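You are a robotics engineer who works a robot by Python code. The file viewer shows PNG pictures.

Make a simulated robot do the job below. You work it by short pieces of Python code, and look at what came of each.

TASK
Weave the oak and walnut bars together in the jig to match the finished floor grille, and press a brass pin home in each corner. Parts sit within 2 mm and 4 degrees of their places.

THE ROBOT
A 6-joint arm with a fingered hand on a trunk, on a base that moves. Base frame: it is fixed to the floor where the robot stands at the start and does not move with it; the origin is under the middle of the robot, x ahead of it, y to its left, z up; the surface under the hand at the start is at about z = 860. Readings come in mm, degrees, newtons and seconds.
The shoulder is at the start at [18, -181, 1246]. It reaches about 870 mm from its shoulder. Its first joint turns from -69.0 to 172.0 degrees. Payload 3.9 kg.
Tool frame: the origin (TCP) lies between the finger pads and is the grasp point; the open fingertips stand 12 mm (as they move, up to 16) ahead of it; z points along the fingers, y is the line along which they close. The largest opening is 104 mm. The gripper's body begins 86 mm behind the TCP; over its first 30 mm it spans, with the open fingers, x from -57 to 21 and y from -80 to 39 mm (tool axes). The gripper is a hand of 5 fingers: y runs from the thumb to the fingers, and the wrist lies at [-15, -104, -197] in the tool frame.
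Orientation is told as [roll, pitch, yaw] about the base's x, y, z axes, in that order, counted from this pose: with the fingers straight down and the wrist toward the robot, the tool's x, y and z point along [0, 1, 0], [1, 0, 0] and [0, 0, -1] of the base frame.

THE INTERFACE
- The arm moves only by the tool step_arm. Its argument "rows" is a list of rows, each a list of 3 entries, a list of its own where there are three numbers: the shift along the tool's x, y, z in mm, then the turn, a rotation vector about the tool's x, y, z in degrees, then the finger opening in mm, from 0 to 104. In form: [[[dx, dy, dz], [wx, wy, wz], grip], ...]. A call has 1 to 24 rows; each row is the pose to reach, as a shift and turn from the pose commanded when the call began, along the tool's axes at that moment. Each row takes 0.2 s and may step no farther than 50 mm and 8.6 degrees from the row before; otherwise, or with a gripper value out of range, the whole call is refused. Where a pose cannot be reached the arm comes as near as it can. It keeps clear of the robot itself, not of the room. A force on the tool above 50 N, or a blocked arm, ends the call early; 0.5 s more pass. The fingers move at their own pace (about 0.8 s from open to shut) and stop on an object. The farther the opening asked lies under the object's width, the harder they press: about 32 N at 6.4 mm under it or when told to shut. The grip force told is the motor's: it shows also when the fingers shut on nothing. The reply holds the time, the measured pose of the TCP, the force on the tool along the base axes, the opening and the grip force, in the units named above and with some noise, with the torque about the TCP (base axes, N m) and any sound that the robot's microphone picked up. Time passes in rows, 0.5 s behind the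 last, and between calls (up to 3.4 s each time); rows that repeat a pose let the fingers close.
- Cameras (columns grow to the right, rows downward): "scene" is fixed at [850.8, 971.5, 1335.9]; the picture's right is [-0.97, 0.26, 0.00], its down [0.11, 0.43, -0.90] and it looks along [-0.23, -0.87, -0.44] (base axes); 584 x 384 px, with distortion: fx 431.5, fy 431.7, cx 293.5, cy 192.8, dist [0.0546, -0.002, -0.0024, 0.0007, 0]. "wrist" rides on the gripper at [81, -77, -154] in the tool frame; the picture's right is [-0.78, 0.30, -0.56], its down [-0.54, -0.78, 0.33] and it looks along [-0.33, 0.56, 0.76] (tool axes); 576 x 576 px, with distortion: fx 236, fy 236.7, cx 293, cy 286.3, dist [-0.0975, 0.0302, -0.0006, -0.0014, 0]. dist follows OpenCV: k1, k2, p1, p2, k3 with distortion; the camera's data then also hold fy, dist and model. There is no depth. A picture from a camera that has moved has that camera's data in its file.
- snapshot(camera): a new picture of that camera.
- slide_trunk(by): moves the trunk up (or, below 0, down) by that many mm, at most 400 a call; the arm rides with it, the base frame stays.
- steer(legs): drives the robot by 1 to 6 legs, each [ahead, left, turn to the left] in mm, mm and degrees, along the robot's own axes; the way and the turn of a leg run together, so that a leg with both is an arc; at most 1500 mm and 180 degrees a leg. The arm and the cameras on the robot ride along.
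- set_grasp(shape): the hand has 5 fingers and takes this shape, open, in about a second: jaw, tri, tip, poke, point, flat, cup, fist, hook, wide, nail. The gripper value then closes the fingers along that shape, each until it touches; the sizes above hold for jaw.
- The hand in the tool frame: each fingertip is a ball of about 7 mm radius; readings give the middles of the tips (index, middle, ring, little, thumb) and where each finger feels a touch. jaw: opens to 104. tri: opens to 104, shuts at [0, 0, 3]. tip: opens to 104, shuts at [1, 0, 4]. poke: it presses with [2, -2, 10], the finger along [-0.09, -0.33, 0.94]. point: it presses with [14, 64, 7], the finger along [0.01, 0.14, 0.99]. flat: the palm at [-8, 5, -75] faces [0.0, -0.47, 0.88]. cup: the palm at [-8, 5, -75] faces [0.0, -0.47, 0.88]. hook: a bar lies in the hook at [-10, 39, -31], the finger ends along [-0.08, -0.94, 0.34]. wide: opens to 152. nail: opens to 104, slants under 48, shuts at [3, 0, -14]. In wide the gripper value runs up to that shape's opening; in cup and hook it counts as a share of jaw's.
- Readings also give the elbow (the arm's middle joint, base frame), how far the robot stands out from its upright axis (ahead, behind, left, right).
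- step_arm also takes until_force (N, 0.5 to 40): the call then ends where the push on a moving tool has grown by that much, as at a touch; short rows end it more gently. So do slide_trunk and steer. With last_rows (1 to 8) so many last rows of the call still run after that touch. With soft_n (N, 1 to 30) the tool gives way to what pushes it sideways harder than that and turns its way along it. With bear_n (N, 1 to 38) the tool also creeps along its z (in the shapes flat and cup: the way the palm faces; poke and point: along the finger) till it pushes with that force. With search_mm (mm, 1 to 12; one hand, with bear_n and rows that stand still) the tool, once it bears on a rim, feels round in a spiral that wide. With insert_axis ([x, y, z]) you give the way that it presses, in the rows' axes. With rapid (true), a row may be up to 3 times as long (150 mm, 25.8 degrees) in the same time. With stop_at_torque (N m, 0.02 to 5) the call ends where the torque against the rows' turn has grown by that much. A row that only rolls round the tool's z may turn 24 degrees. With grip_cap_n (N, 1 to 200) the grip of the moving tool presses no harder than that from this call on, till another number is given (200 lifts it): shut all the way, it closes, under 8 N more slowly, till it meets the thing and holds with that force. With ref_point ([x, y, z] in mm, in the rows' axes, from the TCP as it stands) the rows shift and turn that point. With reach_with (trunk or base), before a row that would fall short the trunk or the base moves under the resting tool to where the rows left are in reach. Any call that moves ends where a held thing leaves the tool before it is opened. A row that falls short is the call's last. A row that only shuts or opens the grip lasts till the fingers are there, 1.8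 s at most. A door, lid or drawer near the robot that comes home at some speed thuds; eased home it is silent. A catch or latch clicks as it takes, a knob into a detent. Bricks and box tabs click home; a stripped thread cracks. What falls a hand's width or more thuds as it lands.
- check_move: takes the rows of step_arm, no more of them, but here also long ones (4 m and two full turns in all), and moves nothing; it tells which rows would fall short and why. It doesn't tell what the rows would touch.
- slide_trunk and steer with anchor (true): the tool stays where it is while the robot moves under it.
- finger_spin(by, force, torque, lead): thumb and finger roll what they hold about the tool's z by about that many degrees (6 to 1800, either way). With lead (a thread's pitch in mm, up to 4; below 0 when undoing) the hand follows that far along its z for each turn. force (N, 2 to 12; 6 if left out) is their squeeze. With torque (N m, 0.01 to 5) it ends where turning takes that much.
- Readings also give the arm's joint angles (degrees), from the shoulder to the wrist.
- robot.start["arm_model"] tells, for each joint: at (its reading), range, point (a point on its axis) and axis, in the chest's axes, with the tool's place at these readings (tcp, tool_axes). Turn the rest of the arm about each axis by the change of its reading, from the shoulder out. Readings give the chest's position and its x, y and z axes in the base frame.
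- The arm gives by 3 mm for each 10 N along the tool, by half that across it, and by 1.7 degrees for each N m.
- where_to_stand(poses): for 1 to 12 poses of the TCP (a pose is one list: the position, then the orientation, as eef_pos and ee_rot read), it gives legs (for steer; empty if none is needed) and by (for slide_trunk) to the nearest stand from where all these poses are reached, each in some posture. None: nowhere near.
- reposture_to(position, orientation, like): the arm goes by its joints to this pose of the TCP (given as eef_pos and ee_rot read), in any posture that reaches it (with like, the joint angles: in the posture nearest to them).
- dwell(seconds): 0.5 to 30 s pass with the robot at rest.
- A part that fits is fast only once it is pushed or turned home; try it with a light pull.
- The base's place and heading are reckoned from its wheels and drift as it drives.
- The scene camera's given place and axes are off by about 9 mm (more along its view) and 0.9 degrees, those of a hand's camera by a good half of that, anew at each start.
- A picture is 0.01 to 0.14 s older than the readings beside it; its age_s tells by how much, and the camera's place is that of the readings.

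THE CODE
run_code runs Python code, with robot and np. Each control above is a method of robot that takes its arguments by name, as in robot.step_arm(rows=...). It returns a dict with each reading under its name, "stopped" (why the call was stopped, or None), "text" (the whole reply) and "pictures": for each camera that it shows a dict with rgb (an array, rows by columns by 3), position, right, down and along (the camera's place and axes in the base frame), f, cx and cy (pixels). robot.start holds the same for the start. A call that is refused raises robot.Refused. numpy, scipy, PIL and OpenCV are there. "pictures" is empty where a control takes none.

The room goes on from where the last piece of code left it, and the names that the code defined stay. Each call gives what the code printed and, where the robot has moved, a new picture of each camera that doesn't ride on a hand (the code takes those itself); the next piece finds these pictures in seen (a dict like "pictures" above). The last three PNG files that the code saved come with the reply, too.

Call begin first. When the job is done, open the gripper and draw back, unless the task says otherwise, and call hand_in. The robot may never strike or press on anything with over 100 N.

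Request:
begin()

```text
The code runs in /workdir/runs/start0.
time_s: 0.0
eef_pos: [385.8, -226.4, 1064.9]
ee_rot: [0.1, 0.0, 0.0]
force: [0.1, 0.3, -0.5]
moment: [0.02, 0.01, 0.02]
grip_width: 103.9
finger_force: 0.1
shape: jaw
fingertips: [[5.4, 58.5, 2.6], [-11.9, 58.8, 3.8], [-28.1, 58.4, -0.5], [-43.4, 57.1, -19.4], [-1.0, -59.3, 2.4]]
joint angles: [29.5, 47.5, 0.0, 132.6, -129.6, 109.5, -148.1]
elbow: [148.1, -425.3, 1061.4]
trunk travel left (down, up): [-350.0, 107.0]
robot x, y, heading: [1.2, -0.7, -0.1]
stands out: [462.0, 284.0, 284.0, 508.0]
chest position: [-20.9, -3.9, 1245.7]
chest axes: [[0.9995, 0.0001, -0.0323], [0.0, 1.0, 0.0031], [0.0323, -0.0031, 0.9995]]
at 0 s; pictures: scene
```

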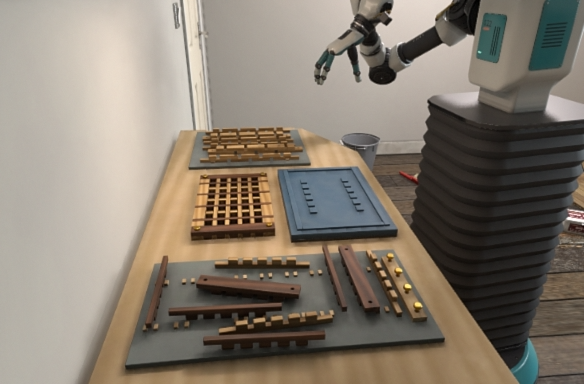

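```python
from PIL import Image
import cv2, json
print(robot.start.keys())
print(robot.start['arm_model'])
s=robot.snapshot(camera='wrist')
print(s['text'])
p=s['pictures']['wrist']
print({k:v for k,v in p.items() if k!='rgb'})
Image.fromarray(p['rgb']).resize((1152,1152),Image.LANCZOS).save('w.png')
sc=robot.start['pictures']['scene']
print({k:v for k,v in sc.items() if k!='rgb'})
Image.fromarray(sc['rgb']).crop((100,100,480,384)).resize((1520,1136),Image.LANCZOS).save('s.png')
```

```text
dict_keys(['stopped', 'text', 'time_s', 'eef_pos', 'ee_rot', 'force', 'moment', 'grip_width', 'finger_force', 'shape', 'fingertips', 'joint angles', 'elbow', 'trunk travel left (down, up)', 'robot x, y, heading', 'stands out', 'chest position', 'chest axes', 'pictures', 'arm_model'])
{'at': [29.51, 47.47, 0.0, 132.64, -129.62, 109.49, -148.13], 'range': [[-66.0, 170.0], [-23.0, 147.0], [0.0, 0.0], [2.0, 144.0], [-164.0, 164.0], [-115.0, 115.0], [-172.0, 172.0]], 'point': [[39.2, -107.7, 1.4], [39.2, -177.4, 1.6], [72.2, -250.8, -56.6], [175.4, -421.9, -177.5], [240.5, -389.4, -106.8], [300.5, -233.8, 29.1], [335.0, -234.0, -13.8]], 'axis': [[-0.0001, -1.0, 0.0031], [-0.87, -0.0014, -0.4931], [0.0, 0.0, 0.0], [-0.3635, -0.674, 0.6432], [0.4142, 0.5015, 0.7596], [-0.4111, 0.8476, -0.3355], [0.6274, -0.0039, -0.7787]], 'slides': [False, False, False, False, False, False, False], 'tcp': [411.3, -219.7, -164.8], 'tool_axes': [[0.0001, 1.0, -0.005], [0.9995, 0.0001, 0.0324], [0.0324, -0.005, -0.9995]]}
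taken
{'position': array([ 310.6, -144.2, 1218.8]), 'right': array([ 0.2965, -0.7771,  0.5552]), 'down': array([-0.7767, -0.5346, -0.3334]), 'along': array([ 0.5558, -0.3323, -0.762 ]), 'f': 236.0, 'cx': 293.0, 'cy': 286.3, 'fy': 236.7, 'dist': array([-0.0975,  0.0302, -0.0006, -0.0014,  0.    ]), 'model': 'radial', 'age_s': 0.049}
{'position': array([ 850.8,  971.5, 1335.9]), 'right': array([-0.9663,  0.2574,  0.    ]), 'down': array([ 0.1142,  0.4288, -0.8961]), 'along': array([-0.2307, -0.866 , -0.4438]), 'f': 431.5, 'cx': 293.5, 'cy': 192.8, 'fy': 431.7, 'dist': array([ 0.0546, -0.002 , -0.0024,  0.0007,  0.    ]), 'model': 'radial', 'age_s': 0.066}
at 0 s; pictures: w.png, s.png
```

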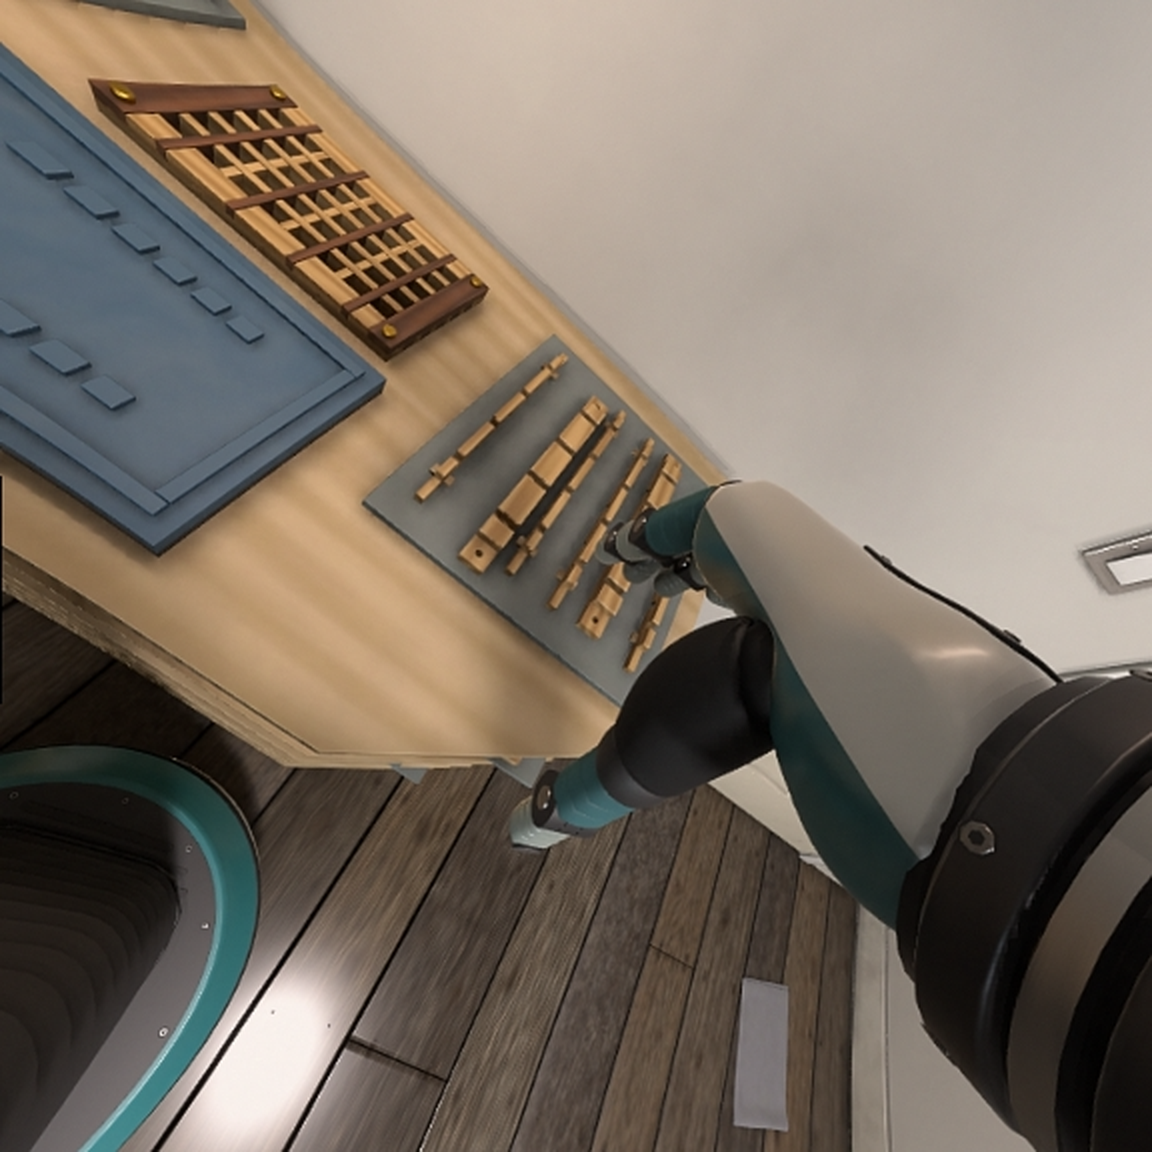

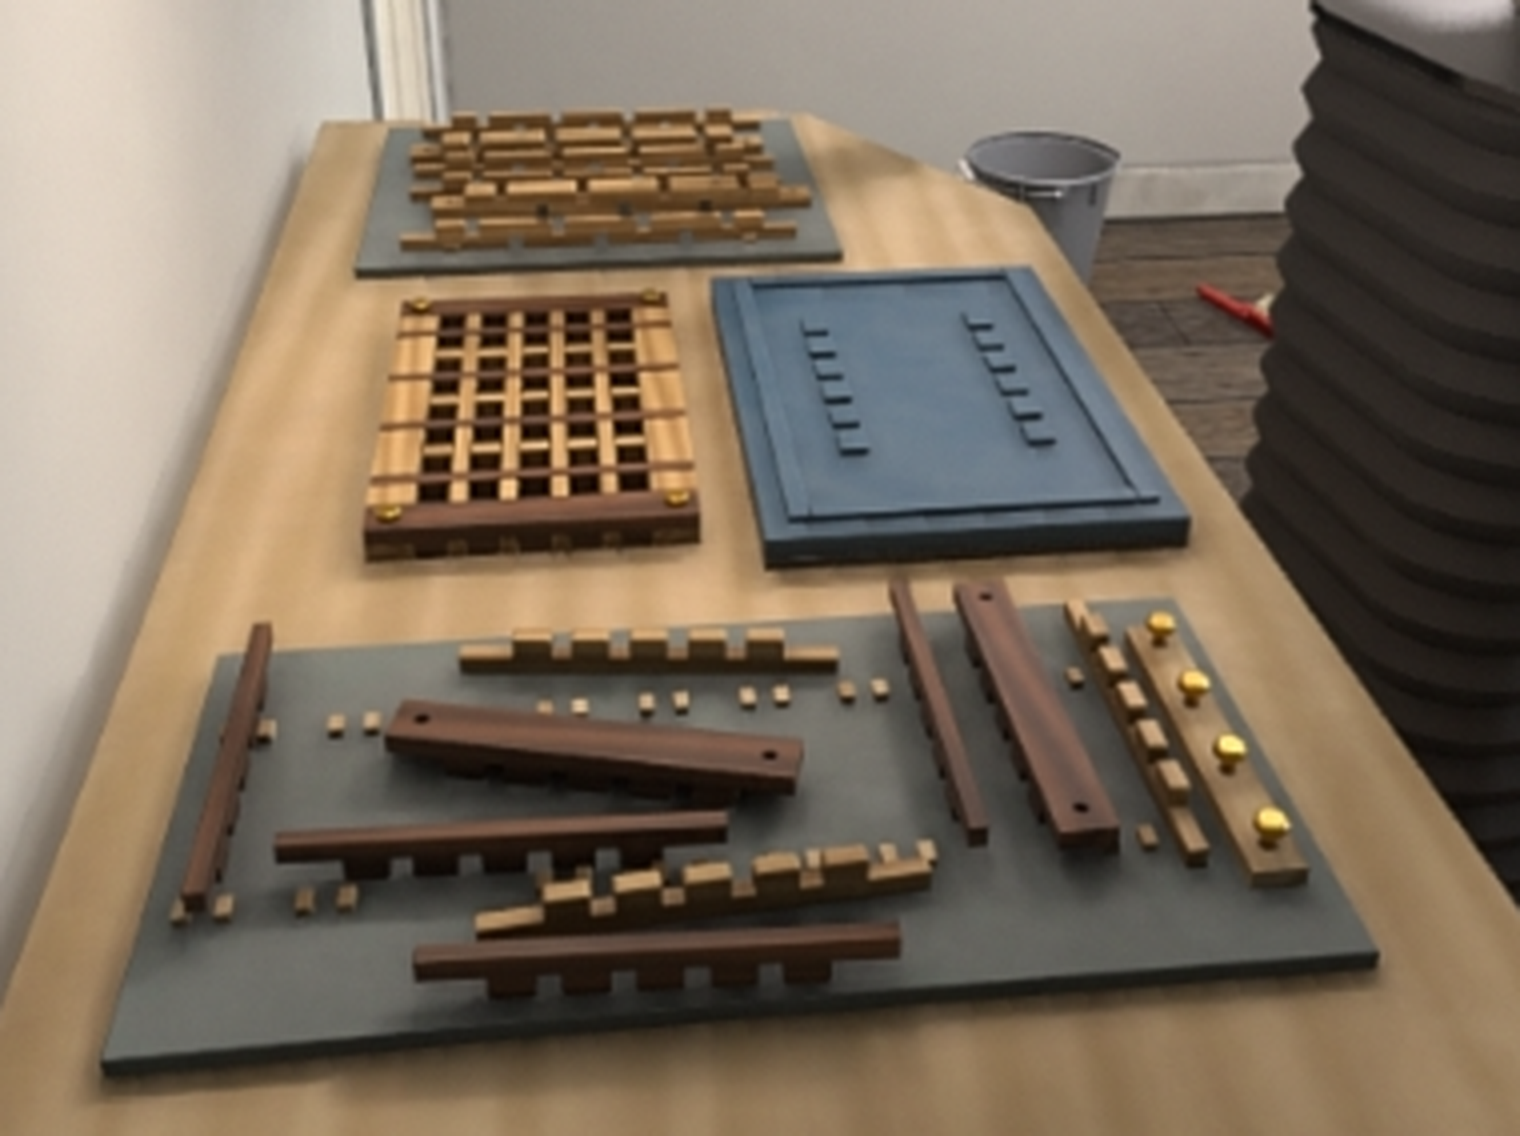

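```python
from scipy.spatial.transform import Rotation as Rot
import pickle, time
R0=np.array([[0,1,0],[1,0,0],[0,0,-1]],float).T
def rpy2R(r): return Rot.from_euler('xyz',r,degrees=True).as_matrix()@R0
def R2rpy(R): return Rot.from_matrix(R@R0.T).as_euler('xyz',degrees=True)
def camR(c): return np.array([c['right'],c['down'],c['along']],float)
def proj(c,P):
    P=np.asarray(P,float); sh=P.shape[:-1]
    q=(P.reshape(-1,3)-c['position'])@camR(c).T
    z=np.where(q[:,2]>1e-3,q[:,2],np.nan)
    x=q[:,0]/z;y=q[:,1]/z
    k1,k2,p1,p2,k3=c['dist']; r2=x*x+y*y
    d=1+k1*r2+k2*r2*r2+k3*r2**3
    xd=x*d+2*p1*x*y+p2*(r2+2*x*x); yd=y*d+p1*(r2+2*y*y)+2*p2*x*y
    return np.stack([c['f']*xd+c['cx'],c['fy']*yd+c['cy']],-1).reshape(sh+(2,))
def ray(c,uv):
    uv=np.asarray(uv,float).reshape(-1,1,2)
    K=np.array([[c['f'],0,c['cx']],[0,c['fy'],c['cy']],[0,0,1]])
    n=cv2.undistortPointsIter(uv,K,np.array(c['dist'],float),None,None,(3,100,1e-10)).reshape(-1,2)
    d=np.c_[n,np.ones(len(n))]@camR(c)
    return d/np.linalg.norm(d,axis=1)[:,None]
def onz(c,uv,z):
    d=ray(c,uv); t=(z-c['position'][2])/d[:,2]
    return c['position']+d*t[:,None]
def ortho(c,x0,x1,y0,y1,z,s=2,grid=50,interp=cv2.INTER_CUBIC):
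    # picture: up = +x, left = +y
    xs=x1-(np.arange(int((x1-x0)*s))+.5)/s; ys=y1-(np.arange(int((y1-y0)*s))+.5)/s
    X,Y=np.meshgrid(xs,ys,indexing='ij')
    uv=np.nan_to_num(proj(c,np.stack([X,Y,np.full_like(X,z)],-1)),nan=-10).astype(np.float32)
    im=cv2.remap(c['rgb'],uv[...,0],uv[...,1],interp)
    im=np.ascontiguousarray(im)
    if grid:
        for x in np.arange(np.ceil(x0/grid)*grid,x1,grid):
            r=int((x1-x)*s); cv2.line(im,(0,r),(12,r),(255,255,0),1); cv2.putText(im,str(int(x)),(14,r+4),0,0.45,(255,255,0),1)
            for y in np.arange(np.ceil(y0/grid)*grid,y1,grid):
                cv2.drawMarker(im,(int((y1-y)*s),r),(0,255,255),cv2.MARKER_CROSS,5,1)
        for y in np.arange(np.ceil(y0/grid)*grid,y1,grid):
            q=int((y1-y)*s); cv2.line(im,(q,0),(q,12),(255,255,0),1); cv2.putText(im,str(int(y)),(q-15,26),0,0.45,(255,255,0),1)
    return im
def save(im,n): Image.fromarray(im).save(n)
save(ortho(sc,250,900,-700,700,860,1.1,100),'o1.png')
save(ortho(p,250,900,-700,700,860,1.1,100),'o2.png')
```

```text
at 0 s; pictures: o1.png, o2.png
```

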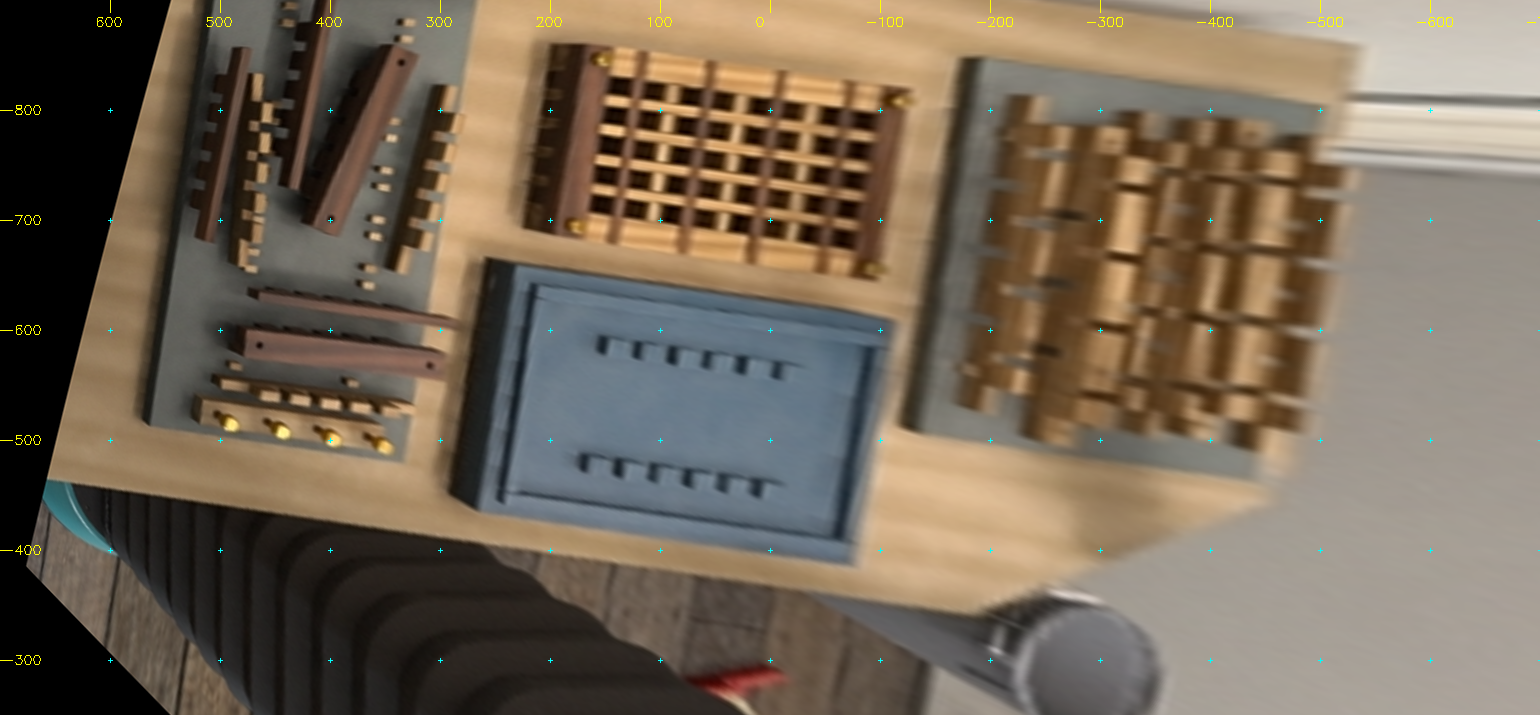

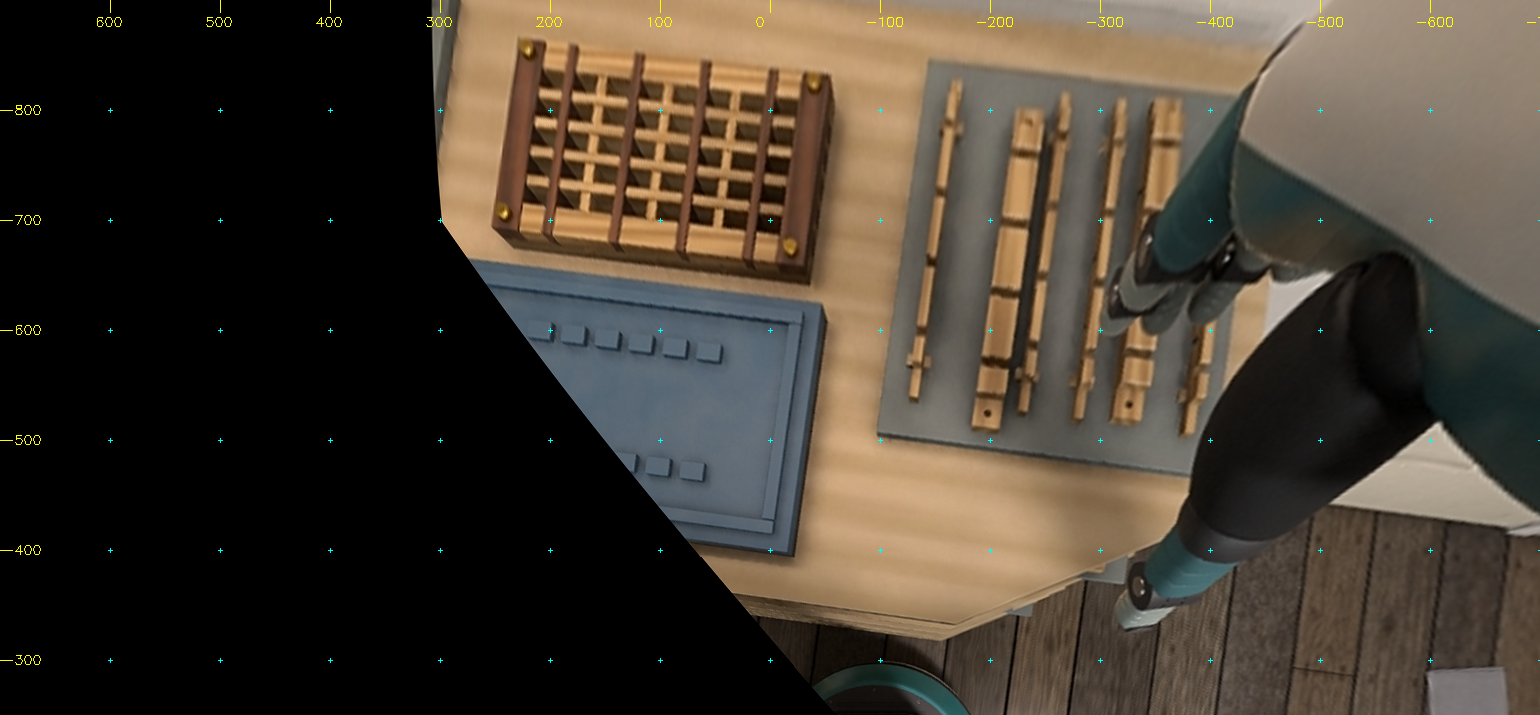

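```python
from scipy.optimize import least_squares
AM=robot.start['arm_model']
AT=np.array(AM['at']);RG=np.array(AM['range']);PT=np.array(AM['point']);AX=np.array(AM['axis'])
JI=[0,1,3,4,5,6]
def fk_chest(q,pts=False):
    R=np.eye(3);t=np.zeros(3);P=[]
    for i in range(7):
        P.append(R@PT[i]+t)
        if i==2: continue
        a=AX[i]/np.linalg.norm(AX[i]); Ri=Rot.from_rotvec(a*np.radians(q[i]-AT[i])).as_matrix()
        ti=PT[i]-Ri@PT[i]
        t=R@ti+t;R=R@Ri
    if pts: return R@np.array(AM['tcp'])+t, R@np.array(AM['tool_axes']).T, np.array(P)
    return R@np.array(AM['tcp'])+t, R@np.array(AM['tool_axes']).T
def chest_of(r): return np.array(r['chest position']),np.array(r['chest axes']).T
cp,cR=chest_of(robot.start)
pp,RR=fk_chest(AT); print(cR@pp+cp,R2rpy(cR@RR))
last=robot.start
def ik(P,R,ch=None,q0=None):
    if ch is None: ch=chest_of(last)
    if q0 is None: q0=np.array(last['joint angles'])
    Pc=ch[1].T@(np.array(P,float)-ch[0]);Rc=ch[1].T@R
    def f(x):
        q=np.zeros(7);q[JI]=x;p_,R_=fk_chest(q)
        return np.r_[p_-Pc,200*Rot.from_matrix(R_@Rc.T).as_rotvec()]
    x0=np.clip(np.array(q0)[JI],RG[JI,0]+.1,RG[JI,1]-.1)
    s=least_squares(f,x0,bounds=(RG[JI,0],RG[JI,1]),xtol=1e-5,ftol=1e-5,max_nfev=40)
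    q=np.zeros(7);q[JI]=s.x
    return q,np.linalg.norm(s.fun)
np.set_printoptions(precision=2,suppress=True,linewidth=160)
for P,y in [((525,130,890),-6.5),((525,130,890),83.5),((660,-140,890),83.5),((660,-400,890),83.5),((525,130,1000),-6.5),((525,130,1000),40)]:
    print(P,y,ik(P,rpy2R([0,0,y])))
print(robot.where_to_stand(poses=[[525,130,890,0,0,-6.5],[525,130,890,0,0,83.5]])['text'])
print(robot.where_to_stand(poses=[[525,130,890,0,0,-6.5],[660,-140,890,0,0,83.5],[660,-400,890,0,0,83.5]])['text'])
print(robot.where_to_stand(poses=[[525,130,890,0,0,83.5],[560,420,890,0,0,-6.5],[780,480,890,0,0,83.5],[800,380,890,0,0,83.5]])['text'])
```

```text
[ 384.87131 -223.04799 1067.01634] [-0.1088304  -0.00573192  0.00461932]
(525, 130, 890) -6.5 (array([  26.25,  -13.42,    0.  ,   82.63, -164.  ,   75.1 , -172.  ]), np.float64(126.5504365189528))
(525, 130, 890) 83.5 (array([  45.48,  -18.73,    0.  ,   63.18, -164.  ,   94.32, -172.  ]), np.float64(272.81135315964576))
(660, -140, 890) 83.5 (array([  31.24,   13.54,    0.  ,   90.5 , -148.8 ,   79.15, -172.  ]), np.float64(307.8934673434013))
(660, -400, 890) 83.5 (array([ -66.  ,  147.  ,    0.  ,   56.01, -140.57,  -51.57, -135.95]), np.float64(130.8497997166661))
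(525, 130, 1000) -6.5 (array([  35.86,  -14.18,    0.  ,   90.31, -164.  ,   91.66, -172.  ]), np.float64(128.57313329799186))
(525, 130, 1000) 40 (array([  45.72,  -17.31,    0.  ,   80.04, -164.  ,  100.58, -172.  ]), np.float64(137.48280612884506))
legs: [[0.0, 0.0, 30.0]]
by: 0.0
legs: [[0.0, -225.0, 0.0], [0.0, 0.0, 60.0]]
by: 100.0
legs: None
by: None
at 0 s; pictures: scene
```

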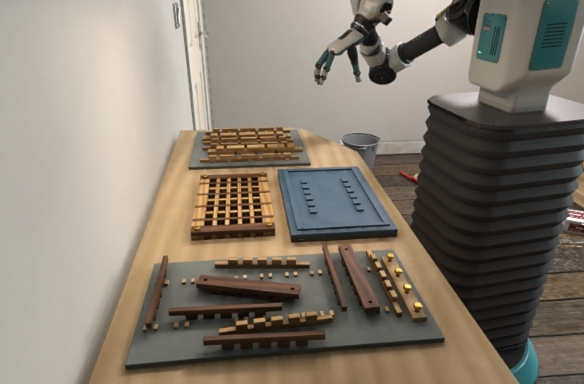

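```python
AXn=AX/np.maximum(np.linalg.norm(AX,axis=1),1e-9)[:,None]
KX=[np.array([[0,-a[2],a[1]],[a[2],0,-a[0]],[-a[1],a[0],0]]) for a in AXn]; KX2=[k@k for k in KX]
TCP0=np.array(AM['tcp']); TA0=np.array(AM['tool_axes']).T
u_,s_,v_=np.linalg.svd(TA0);TA0=u_@v_
def fkJ(Q):
    # Q (n,6) degrees
    n=len(Q);R=np.tile(np.eye(3),(n,1,1));t=np.zeros((n,3));Ps=[];As=[]
    for k,i in enumerate(JI):
        Ps.append(R@PT[i]+t);As.append(R@AXn[i])
        th=np.radians(Q[:,k]-AT[i])[:,None,None]
        Ri=np.eye(3)+np.sin(th)*KX[i]+(1-np.cos(th))*KX2[i]
        ti=PT[i]-Ri@PT[i]
        t=np.einsum('nij,nj->ni',R,ti)+t;R=R@Ri
    p=R@TCP0+t;Ps=np.stack(Ps,1);As=np.stack(As,1)
    J=np.concatenate([np.cross(As,p[:,None]-Ps),200*As],2).transpose(0,2,1)
    return p,R@TA0,J,Ps
LO=RG[JI,0];HI=RG[JI,1]
def ikv(Pc,Rc,Q0,it=40):
    Q=np.array(Q0,float)
    for _ in range(it):
        p,R,J,Ps=fkJ(Q)
        e=np.c_[Pc-p,200*Rot.from_matrix(Rc@R.transpose(0,2,1)).as_rotvec()]
        d=np.linalg.solve(J.transpose(0,2,1)@J+100*np.eye(6),np.einsum('nji,nj->ni',J,e)[...,None])[...,0]
        d=np.degrees(d);m=np.maximum(np.abs(d).max(1)/20,1)
        Q=np.clip(Q+d/m[:,None],LO,HI)
    p,R,J,Ps=fkJ(Q)
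    e=np.c_[Pc-p,200*Rot.from_matrix(Rc@R.transpose(0,2,1)).as_rotvec()]
    return Q,np.linalg.norm(e,axis=1),Ps
xs=np.arange(750,150,-50);ys=np.arange(300,-751,-50)
X,Y=np.meshgrid(xs,ys,indexing='ij')
def rmap(z,yaw,seed,pitch=0,roll=0):
    P=np.c_[X.ravel(),Y.ravel(),np.full(X.size,z)]
    Pc=(P-cp)@cR; Rc=np.tile(cR.T@rpy2R([roll,pitch,yaw]),(len(P),1,1))
    Q,e,Ps=ikv(Pc,Rc,np.tile(seed,(len(P),1)))
    m=np.minimum(Q-LO,HI-Q).min(1)
    return np.where(e<1,np.minimum(m//5,9).astype(int).astype(str),'.').reshape(X.shape)
A=[29.5,47.5,132.6,-129.6,109.5,-148.1];B=[29.5,47.5,100,50,-80,32]
for z in (890,1000):
  for yaw in (0,45,90,135):
    print('z',z,'yaw',yaw,' y from 300 to -750; left posture A, right posture B')
    a=rmap(z,yaw,A);b=rmap(z,yaw,B)
    for i,x in enumerate(xs): print(x,''.join(a[i]),'|',''.join(b[i]))
```

```text
z 890 yaw 0  y from 300 to -750; left posture A, right posture B
750 ...................... | ......................
700 ...................... | ......011245672.......
650 ...................... | .......0123567892.....
600 ...................... | ........0235678897....
550 ...................... | ........01356678998...
500 ...................... | .........13556799998..
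450 ..........0110........ | .........034455789995.
400 ..........13333....... | ..........2223.....99.
350 ..........123......... | ..........101.......86
300 ..........00.......... | .....................9
250 ...................... | ......................
200 ...................... | ......................
z 890 yaw 45  y from 300 to -750; left posture A, right posture B
750 ...................... | ......................
700 ...................... | .......234............
650 ...................... | .....012345665........
600 ...................... | ......0134555553......
550 ...................... | .......1244455555.....
500 ...................... | .......02334556655....
450 ...................... | ........12346788764...
400 ...................... | ........12334568986...
350 ...................... | ........0111......95..
300 ...................... | ...................8..
250 ..........1........... | ....................4.
200 ...................... | ....................4.
z 890 yaw 90  y from 300 to -750; left posture A, right posture B
750 ...................... | ......................
700 ...................... | ......................
650 ...................... | ......................
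600 ...................... | ....01232222..........
550 ...................... | .....011100001........
500 ...................... | ......00..000000......
450 ...................... | ...........000000.....
400 ...................... | ..........0122210.....
350 ...................... | ..........134554210...
300 ...................... | ..........1235..730...
250 ...................... | ..........0.......4...
200 ...................... | ...................2..
z 890 yaw 135  y from 300 to -750; left posture A, right posture B
750 ...................... | ......................
700 ...................... | ......................
650 ...................... | ......................
600 ...................... | ......................
550 ...................... | .......0..............
500 ...................... | ......................
450 ...................... | ......................
400 ...................... | ......................
350 ...................... | ......................
300 ...................... | ......................
250 ................0..0.. | ............023320....
200 ..................2... | ...........01.....2...
z 1000 yaw 0  y from 300 to -750; left posture A, right posture B
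750 ...................... | .......12344..........
700 ...................... | .......01235677.......
650 ...................... | .......0123555678.....
600 ...................... | ........0233445567....
550 ...................... | .........1222345667...
500 ..........000......... | .........01123567877..
450 ..........12210....... | ..........00234...997.
400 .........0234......... | ............0.......9.
350 ..........01.......... | .....................9
300 ...................... | ......................
250 ...................... | ......................
200 ...................... | ......................
z 1000 yaw 45  y from 300 to -750; left posture A, right posture B
750 ...................... | ......................
700 ...................... | .....0123455..........
650 ...................... | .....0023333443.......
600 ...................... | ......0122222333......
550 ...................... | .......0111123333.....
500 ...................... | .........001334433....
450 ...................... | ..........024577643...
400 ...................... | ..........112....852..
350 ...................... | ...................4..
300 ...................... | ....................2.
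250 ...................... | ......................
200 ...................... | ......................
z 1000 yaw 90  y from 300 to -750; left posture A, right posture B
750 ...................... | ......................
700 ...................... | ......................
650 ...................... | ......................
600 ...................... | ....001000.00.........
550 ...................... | .....0................
500 ...................... | ......................
450 ...................... | ......................
400 ...................... | ...........01110......
350 ...................... | ..........1345642.....
300 ...................... | ..........01......0...
250 ...................... | ..........0...........
200 ...................... | ......................
z 1000 yaw 135  y from 300 to -750; left posture A, right posture B
750 ...................... | ......................
700 ...................... | ......................
650 ...................... | ......................
600 ...................... | ......................
550 ...................... | ......................
500 ...................... | ......................
450 ...................... | ......................
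400 ...................... | ......................
350 ...................... | ......................
300 ...................... | ......................
250 ...................... | ...........02.........
200 ...................... | ......................
at 0 s; pictures: none, as the robot has not moved
```

```python
def rmap2(z,yaw,seeds,pitch=0,roll=0):
    P=np.c_[X.ravel(),Y.ravel(),np.full(X.size,z)]
    Pc=(P-cp)@cR; Rc=np.tile(cR.T@rpy2R([roll,pitch,yaw]),(len(P),1,1))
    best=np.full(len(P),-1.)
    for seed in seeds:
        Q,e,Ps=ikv(Pc,Rc,np.tile(seed,(len(P),1)))
        m=np.where(e<1,np.minimum(Q-LO,HI-Q).min(1),-1);best=np.maximum(best,m)
    return np.where(best>=0,np.minimum(best//5,9).astype(int).astype(str),'.').reshape(X.shape)
SB=[B,[40,30,70,0,-70,0],[40,60,70,70,-70,90],[40,30,70,-40,-70,-50]]
for z in (790,890,1000):
    print('z',z,'yaws -135,-90,-45,0,45,90')
    ms=[rmap2(z,y,SB) for y in (-135,-90,-45,0,45,90)]
    for i,x in enumerate(xs): print(x,' | '.join(''.join(m[i]) for m in ms))
for P,yw in [((550,-200,890),0),((550,-200,890),90),((550,-200,890),-45),((550,-200,890),-90),((500,-350,890),-90)]:
    Q,e,Ps=ikv((np.array([P])-cp)@cR,(cR.T@rpy2R([0,0,yw]))[None],[B]);print(P,yw,Q,e,(Ps[0,2]@cR.T+cp))
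```

```text
z 790 yaws -135,-90,-45,0,45,90
750 ...................... | ...................... | ...................... | ...................... | ...................... | ......................
700 ...................... | ...................... | ...................... | ........2343.......... | ...................... | ......................
650 ...................... | ...................... | .......011234550...... | ......001235676....... | .....0123454.......... | ......................
600 ...................... | .........023343....... | ........0123456772.... | .......0123567896..... | .....012345678........ | ......................
550 ...................... | .........012345662.... | .........0134578996... | ........0235689998.... | ......0134577776...... | ....001233334.........
500 ........00000123...... | .........0123445676... | .........01346799997.. | ........01357899998... | .......1246677777..... | .....0122222223.......
450 ..............0124.... | ..........0233345678.. | ..........02467899997. | .........13577899997.. | .......02467788887.... | ......0111122222......
400 ................013... | ..........01333345688. | ..........024678999995 | .........03556689999.. | ........14566799984... | ......01111223222.....
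350 .................024.. | ...........13223456798 | ...........14556788999 | ..........23345655798. | ........13345679997... | .......00123444321....
300 .................0124. | ...........02223456899 | ...........134453...69 | ..........2223.....69. | ........022234325794.. | .......00134677643....
250 .................01246 | ...........02323453369 | ...........0223......4 | ..........112.......3. | ........01111.....47.. | ........01234577752...
200 ................023456 | ............2333...... | ...........0121....... | ..........001........5 | ......0..001.......5.. | ........01122...174...
z 890 yaws -135,-90,-45,0,45,90
750 ...................... | ...................... | ...................... | ...................... | ...................... | ......................
700 ...................... | ...................... | ........1123452....... | ......011245672....... | .......234............ | ......................
650 ...................... | ...........01......... | ........012345676..... | .......0123567892..... | .....012345665........ | ......................
600 ...................... | ........001234455..... | .........0234577895... | ........0235678897.... | ......0134555553...... | ....01232222..........
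550 ........0....01....... | .........0122233465... | .........01345667897.. | ........01356678998... | .......1244455555..... | .....011100001........
500 ................13.... | ..........0111223457.. | ..........02445567898. | .........13556799998.. | .......02334556655.... | ......00..000000......
450 .................02... | ..........01101123457. | ..........024445689997 | .........034455789995. | ........12346788764... | ...........000000.....
400 ..................02.. | ...........10000123568 | ...........1334567.999 | ..........2224.....99. | ........12334568986... | ..........0122210.....
350 ...................02. | ...........00..1445567 | ...........1222......8 | ..........111.......86 | ........0121......95.. | ..........134554210...
300 .................02213 | ............0..2...... | ...........000........ | .....................9 | ...................8.. | ..........1235..730...
250 ....................33 | ............1......... | ...................... | ...................... | .........0..........4. | ..........0.......4...
200 ...................... | ............0......... | ...................... | ...................... | ....................4. | ...................2..
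z 1000 yaws -135,-90,-45,0,45,90
750 ...................... | ...................... | ...................... | .......12344.......... | ...................... | ......................
700 ...................... | ...................... | .......001234563...... | .......01235677....... | .....0123455.......... | ......................
650 ...................... | .........122334....... | ........0123456675.... | .......0123555678..... | .....0023333443....... | ......................
600 ...................... | .........001112344.... | .........0133344568... | ........0233445567.... | ......0122222333...... | ....001000.00.........
550 ...................... | ..........0000012353.. | ..........12222345682. | .........1222345667... | .......0111123333..... | .....0................
500 .................0.... | ...............001345. | ..........01111234678. | .........01123567877.. | .........001334433.... | ......................
450 ...................2.. | .................01346 | ...........10002467889 | ..........00234...997. | ..........024577643... | ......................
400 ....................2. | ..................1235 | ...........0.01......9 | ..........000.......9. | ..........112....852.. | ...........01110......
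350 ....................03 | ..............122....9 | ...........0.......... | .....................9 | .........0.........4.. | ..........1345642.....
300 ................011354 | ...................... | ...................... | ...................... | ....................2. | ..........01......0...
250 ...................... | ...................... | ...................... | ...................... | ...................... | ..........0...........
200 ...................... | ...................... | ...................... | ...................... | ...................... | ......................
(550, -200, 890) 0 [[ 24.53  -5.14  99.21  -5.   -84.88  -0.83]] [0.] [ 173.14 -151.76  952.95]
(550, -200, 890) 90 [[  44.99    9.4    70.52   47.49 -110.88  -77.62]] [0.] [ 263.48 -235.41 1027.79]
(550, -200, 890) -45 [[ 27.73 -15.41  86.82 -40.73 -85.64  41.59]] [0.] [184.6  -93.46 971.53]
(550, -200, 890) -90 [[  39.86  -15.92   63.62  -50.82 -104.21   88.07]] [0.] [ 237.97  -90.59 1013.22]
(500, -350, 890) -90 [[  30.91    2.3    81.77  -36.69 -106.32   76.8 ]] [0.] [ 205.19 -194.66  971.04]
at 0 s; pictures: none, as the robot has not moved
```

```python
def upd(r):
    global last
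    if 'eef_pos' in r: last=r
    return r
def brief(r=None):
    r=r or last
    print('t',r['time_s'],'pos',r['eef_pos'],'rot',r['ee_rot'],'F',r['force'],'M',r['moment'],'w',r['grip_width'],'ff',r['finger_force'],'stop',r['stopped'])
r=upd(robot.slide_trunk(by=95));print(r['text'])
q,e,_=ikv((np.array([[560,-250,1130]])-chest_of(last)[0])@chest_of(last)[1],(chest_of(last)[1].T@rpy2R([0,0,0]))[None],[B]);print(q,e)
like=list(np.insert(q[0],2,0))
r=upd(robot.reposture_to(position=[560,-250,1130],orientation=[0,0,0],like=like));print(r['text'])
```

```text
time_s: 1.7
eef_pos: [384.6, -226.0, 1158.7]
ee_rot: [0.1, 0.1, 0.0]
force: [-0.1, 0.2, -0.1]
moment: [0.0, 0.01, 0.0]
grip_width: 103.9
finger_force: 0.0
shape: jaw
fingertips: [[5.4, 58.5, 2.6], [-11.9, 58.8, 3.8], [-28.1, 58.4, -0.5], [-43.4, 57.1, -19.4], [-1.0, -59.3, 2.4]]
joint angles: [27.6, 45.7, 0.0, 131.3, -131.6, 109.5, -150.0]
elbow: [144.2, -419.5, 1152.5]
trunk travel left (down, up): [-445.0, 12.0]
robot x, y, heading: [1.2, -0.7, -0.1]
stands out: [462.0, 284.0, 284.0, 501.0]
chest position: [-29.0, -4.5, 1341.1]
chest axes: [[1.0, 0.0, -0.001], [0.0, 1.0, 0.0031], [0.001, -0.0031, 1.0]]
[[  39.67    4.15  102.16    4.29 -104.78    0.89]] [0.]
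time_s: 11.4
eef_pos: [560.5, -250.2, 1129.5]
ee_rot: [-0.1, 0.1, -0.2]
force: [0.0, -0.2, 0.4]
moment: [-0.03, 0.01, -0.01]
grip_width: 103.6
finger_force: 0.0
shape: jaw
fingertips: [[5.4, 58.5, 2.6], [-11.9, 58.8, 3.8], [-28.1, 58.4, -0.5], [-43.4, 57.1, -19.4], [-1.0, -59.3, 2.4]]
joint angles: [39.5, 3.6, 0.0, 102.5, 3.5, -105.0, 0.8]
elbow: [242.1, -203.3, 1108.9]
trunk travel left (down, up): [-445.0, 12.0]
robot x, y, heading: [1.2, -0.7, -0.1]
stands out: [636.0, 284.0, 284.0, 312.0]
chest position: [-28.4, -3.1, 1343.9]
chest axes: [[1.0, 0.0, -0.002], [0.0, 1.0, 0.0021], [0.002, -0.0021, 1.0]]
at 11 s; pictures: scene
```

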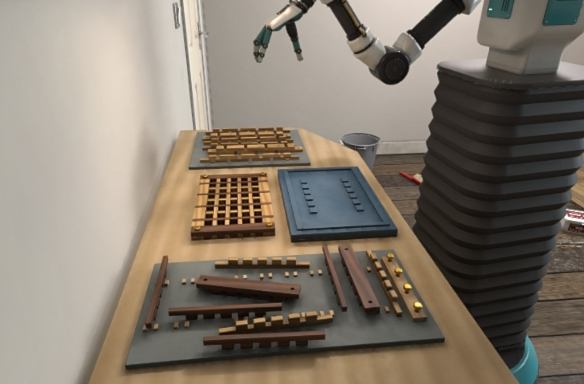

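```python
def pose(r=None):
    r=r or last
    return np.array(r['eef_pos'],float),rpy2R(r['ee_rot'])
GRIP=104
def path_ok(P,R,n=12):
    p0,Rr=pose(); ch=chest_of(last); q=np.array(last['joint angles'])[JI][None]
    rv=Rot.from_matrix(Rr.T@R).as_rotvec(); worst=0;mm=999;ez=9999
    for k in range(1,n+1):
        pk=p0+(np.array(P)-p0)*k/n;Rk=Rr@Rot.from_rotvec(rv*k/n).as_matrix()
        q,e,Ps=ikv(((pk-ch[0])@ch[1])[None],(ch[1].T@Rk)[None],q,15)
        worst=max(worst,e[0]);mm=min(mm,np.minimum(q-LO,HI-q).min());ez=min(ez,(ch[1]@Ps[0,2]+ch[0])[2])
    return worst,mm,ez,q[0]
def move(P,R=None,grip=None,step=35,astep=6,hold=0,check=True,**kw):
    global GRIP
    if grip is not None: GRIP=grip
    p0,Rr=pose()
    if R is None: R=Rr
    elif np.shape(R)==(3,): R=rpy2R(R)
    elif np.shape(R)==(): R=rpy2R([0,0,R])
    if check:
        w=path_ok(P,R)
        if w[0]>2: raise RuntimeError('out of reach %s'%(w,))
    d=Rr.T@(np.array(P,float)-p0);rv=np.degrees(Rot.from_matrix(Rr.T@R).as_rotvec())
    n=int(max(1,np.ceil(np.linalg.norm(d)/step),np.ceil(np.linalg.norm(rv)/astep)))
    if n+hold>24:
        f=22/n
        r=upd(robot.step_arm(rows=[[list(d*k/n),list(rv*k/n),GRIP] for k in range(1,23)],**kw))
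        if r['stopped']: print('STOP',r['stopped']);return r
        return move(P,R,None,step,astep,hold,False,**kw)
    rows=[[list(d*k/n),list(rv*k/n),GRIP] for k in range(1,n+1)];rows+=[rows[-1]]*hold
    r=upd(robot.step_arm(rows=rows,**kw))
    if r['stopped']: print('STOP',r['stopped'])
    return r
SH=[]
def snap(tag=''):
    r=upd(robot.dwell(seconds=0.5))
    s=robot.snapshot(camera='wrist');c=dict(s['pictures']['wrist'])
    c['P'],c['R']=pose(r);c['tag']=tag;c['base']=r['robot x, y, heading'];c['q']=r['joint angles'];c['i']=len(SH);c['read']={k:v for k,v in r.items() if k!='pictures'}
    SH.append(c);return c
def big(c,k=2): return np.array(Image.fromarray(c['rgb']).resize((576*k,576*k),Image.LANCZOS))
r=move([660,-290,980],0);brief()
c=snap('long');print(r.keys());print({k:v for k,v in c.items() if k not in('rgb','read')})
save(big(c),'w.png');save(ortho(c,470,860,-460,-80,875,3),'o1.png')
```

```text
t 13.1 pos [657.5, -289.9, 982.9] rot [0.0, 0.1, 0.0] F [-0.3, 0.1, 0.6] M [-0.05, -0.03, -0.02] w 103.6 ff 0.0 stop None
dict_keys(['stopped', 'text', 'time_s', 'eef_pos', 'ee_rot', 'force', 'moment', 'grip_width', 'finger_force', 'shape', 'fingertips', 'joint angles', 'elbow', "joints allow a turn about the tool's z of", 'trunk travel left (down, up)', 'robot x, y, heading', 'stands out', 'chest position', 'chest axes', 'pictures'])
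{'position': array([ 582.6, -206.4, 1135.3]), 'right': array([ 0.29, -0.78,  0.56]), 'down': array([-0.78, -0.53, -0.33]), 'along': array([ 0.56, -0.33, -0.76]), 'f': 236.0, 'cx': 293.0, 'cy': 286.3, 'fy': 236.7, 'dist': array([-0.1 ,  0.03, -0.  , -0.  ,  0.  ]), 'model': 'radial', 'age_s': 0.043, 'P': array([ 655.9, -290.2,  982.4]), 'R': array([[ 0.,  1., -0.],
       [ 1., -0., -0.],
       [-0., -0., -1.]]), 'tag': 'long', 'base': [1.2, -0.7, -0.1], 'q': [42.9, 6.9, 0.0, 64.3, 7.1, -70.2, -3.1], 'i': 0}
at 14 s; pictures: scene, w.png, o1.png
```

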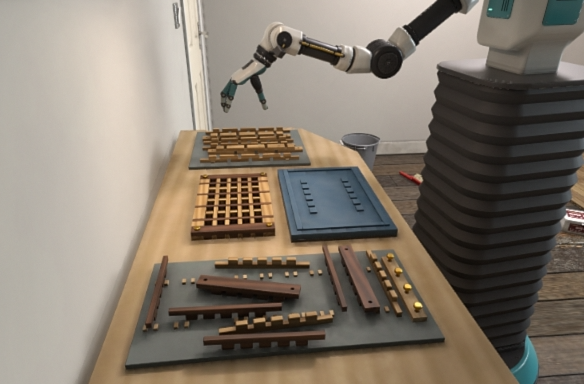

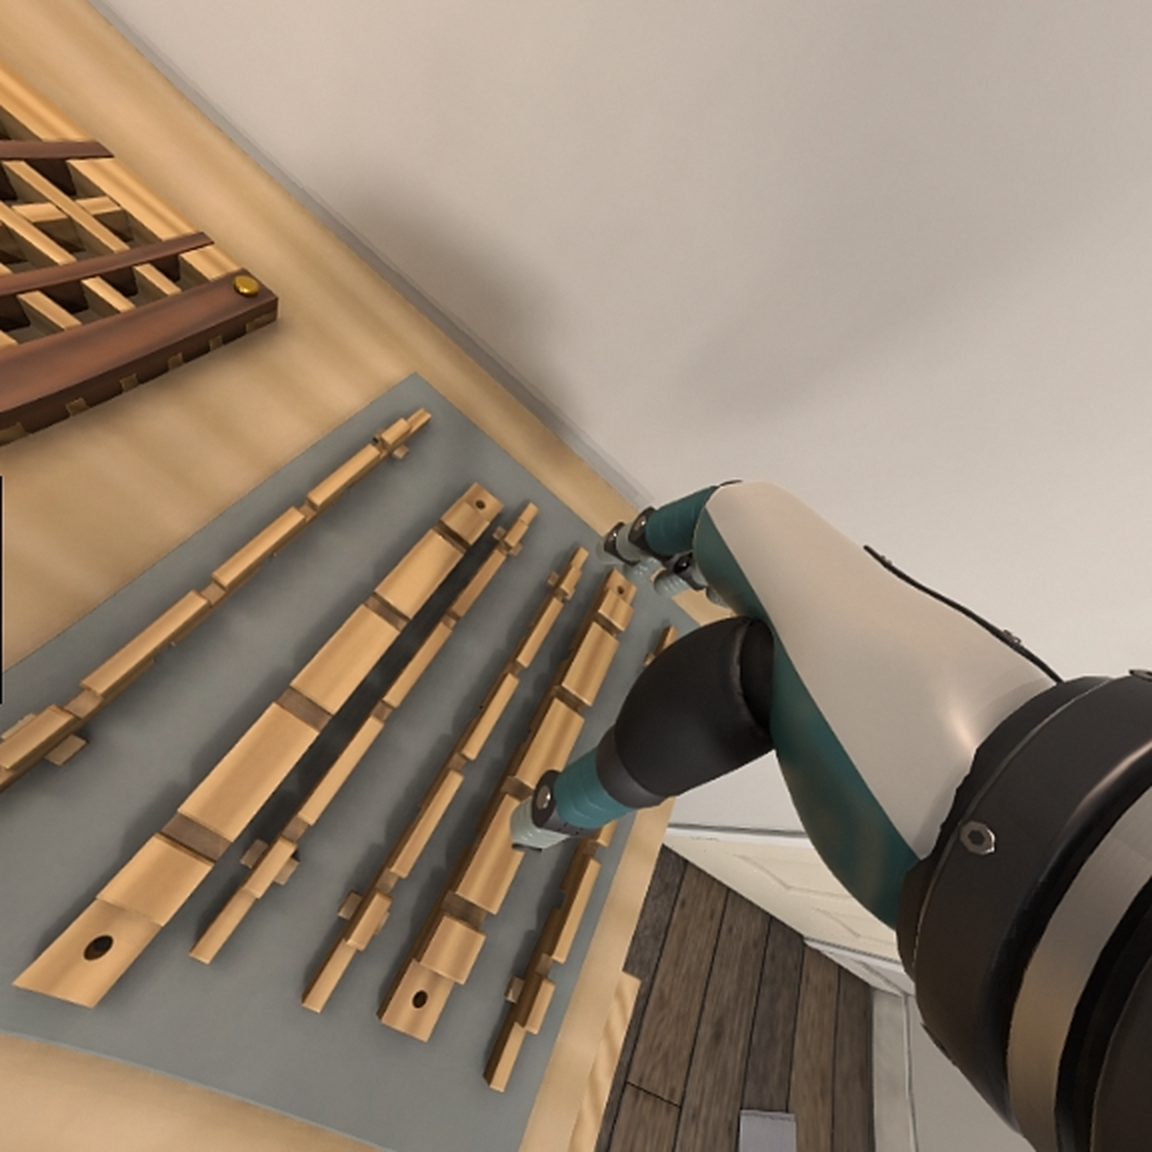

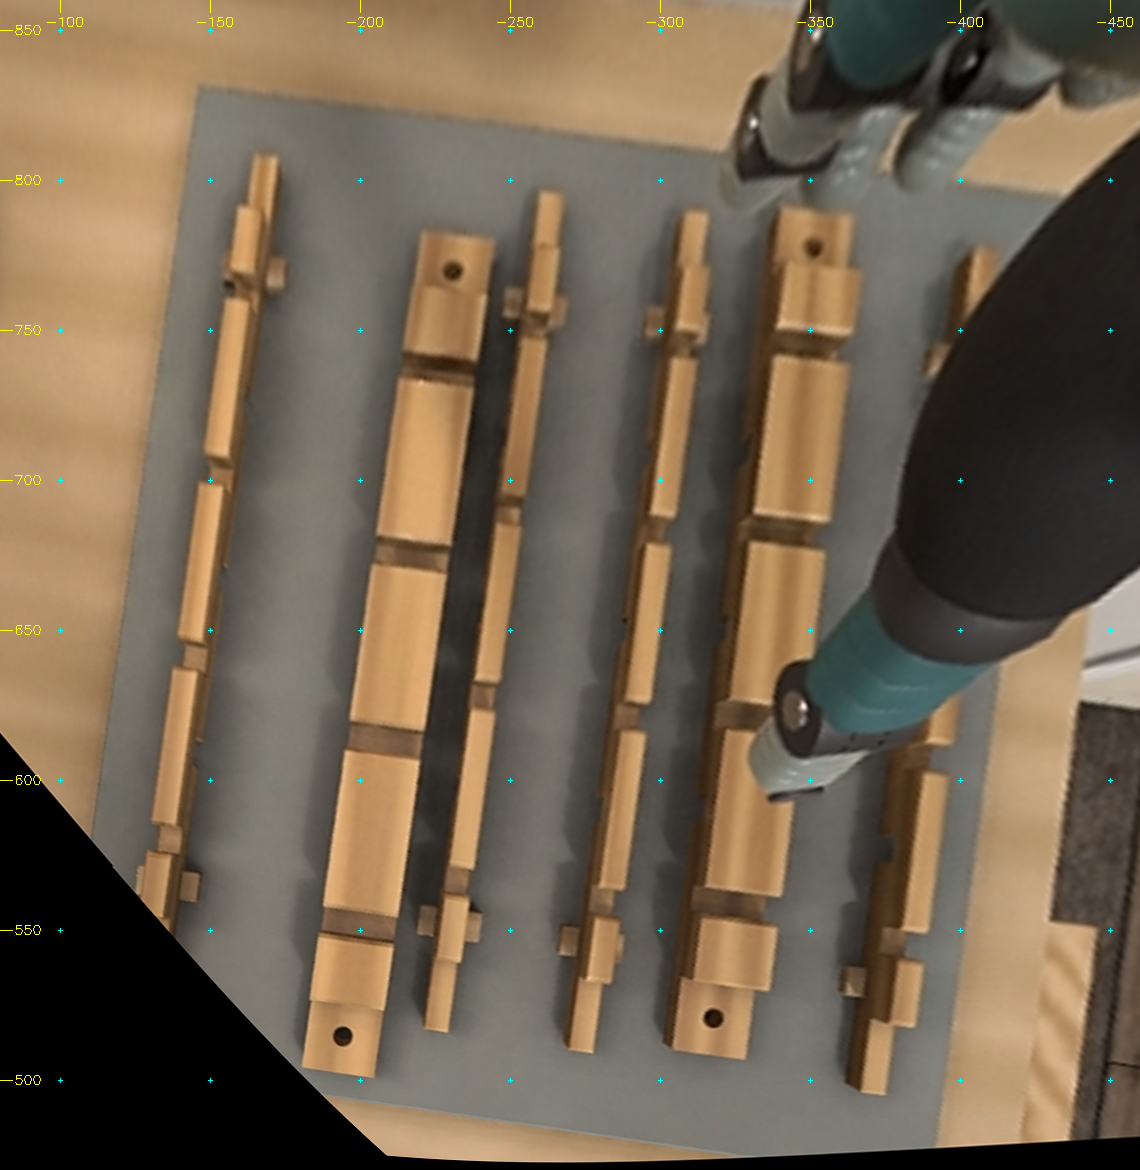

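```python
print(last['chest position'],last['trunk travel left (down, up)'])
views=[([640,-340,960],-40),([600,-330,950],-75),([620,-200,960],-30),([660,-190,960],15),([650,-170,960],45),([590,-150,950],65)]
ims=[]
for P,y in views:
    try:
        move(P,y);c=snap('long');print(P,y,c['P'],R2rpy(c['R']),c['q'],last['chest position'],last['trunk travel left (down, up)'])
        ims.append(c['rgb'])
    except RuntimeError as e: print(P,y,e)
def tile(ims,n):
    ims=list(ims)
    while len(ims)%n: ims.append(np.zeros_like(ims[0]))
    return np.vstack([np.hstack(ims[i:i+n]) for i in range(0,len(ims),n)])
save(tile(ims,3),'w.png')
```

```text
[-27.0, -3.2, 1342.6] [-445.0, 12.0]
[640, -340, 960] -40 [ 643.3 -339.7  957.8] [  0.1   0.1 -39.5] [42.2, 4.8, 0.0, 56.0, -19.2, -68.7, 39.5] [-27.1, -3.2, 1342.6] [-445.0, 12.0]
[600, -330, 950] -75 [ 599.7 -328.3  950.7] [  0.1   0.1 -75.2] [42.4, -0.2, 0.0, 52.2, -35.9, -84.8, 75.5] [-27.1, -2.8, 1342.6] [-445.0, 12.0]
[620, -200, 960] -30 [ 621.6 -201.   960.2] [ -0.2   0.1 -30. ] [35.5, -9.8, 0.0, 67.9, -28.9, -72.8, 34.5] [-27.2, -1.9, 1342.3] [-445.0, 12.0]
[660, -190, 960] 15 [ 660.  -188.2  958.8] [ 0.2  0.  15. ] [42.8, -1.6, 0.0, 61.6, 8.0, -68.3, -14.9] [-27.0, -2.5, 1343.3] [-445.0, 12.0]
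[650, -170, 960] 45 [ 650.7 -170.5  960.2] [-0.3 -0.2 45. ] [48.3, 1.7, 0.0, 55.0, 27.4, -76.7, -46.0] [-26.8, -2.6, 1343.3] [-445.0, 12.0]
[590, -150, 950] 65 [ 589.  -149.6  949.9] [ 0.  -0.2 65.1] [41.1, 1.9, 0.0, 67.6, 34.9, -91.1, -59.9] [-27.2, -2.6, 1343.3] [-445.0, 12.0]
at 27 s; pictures: scene, w.png
```

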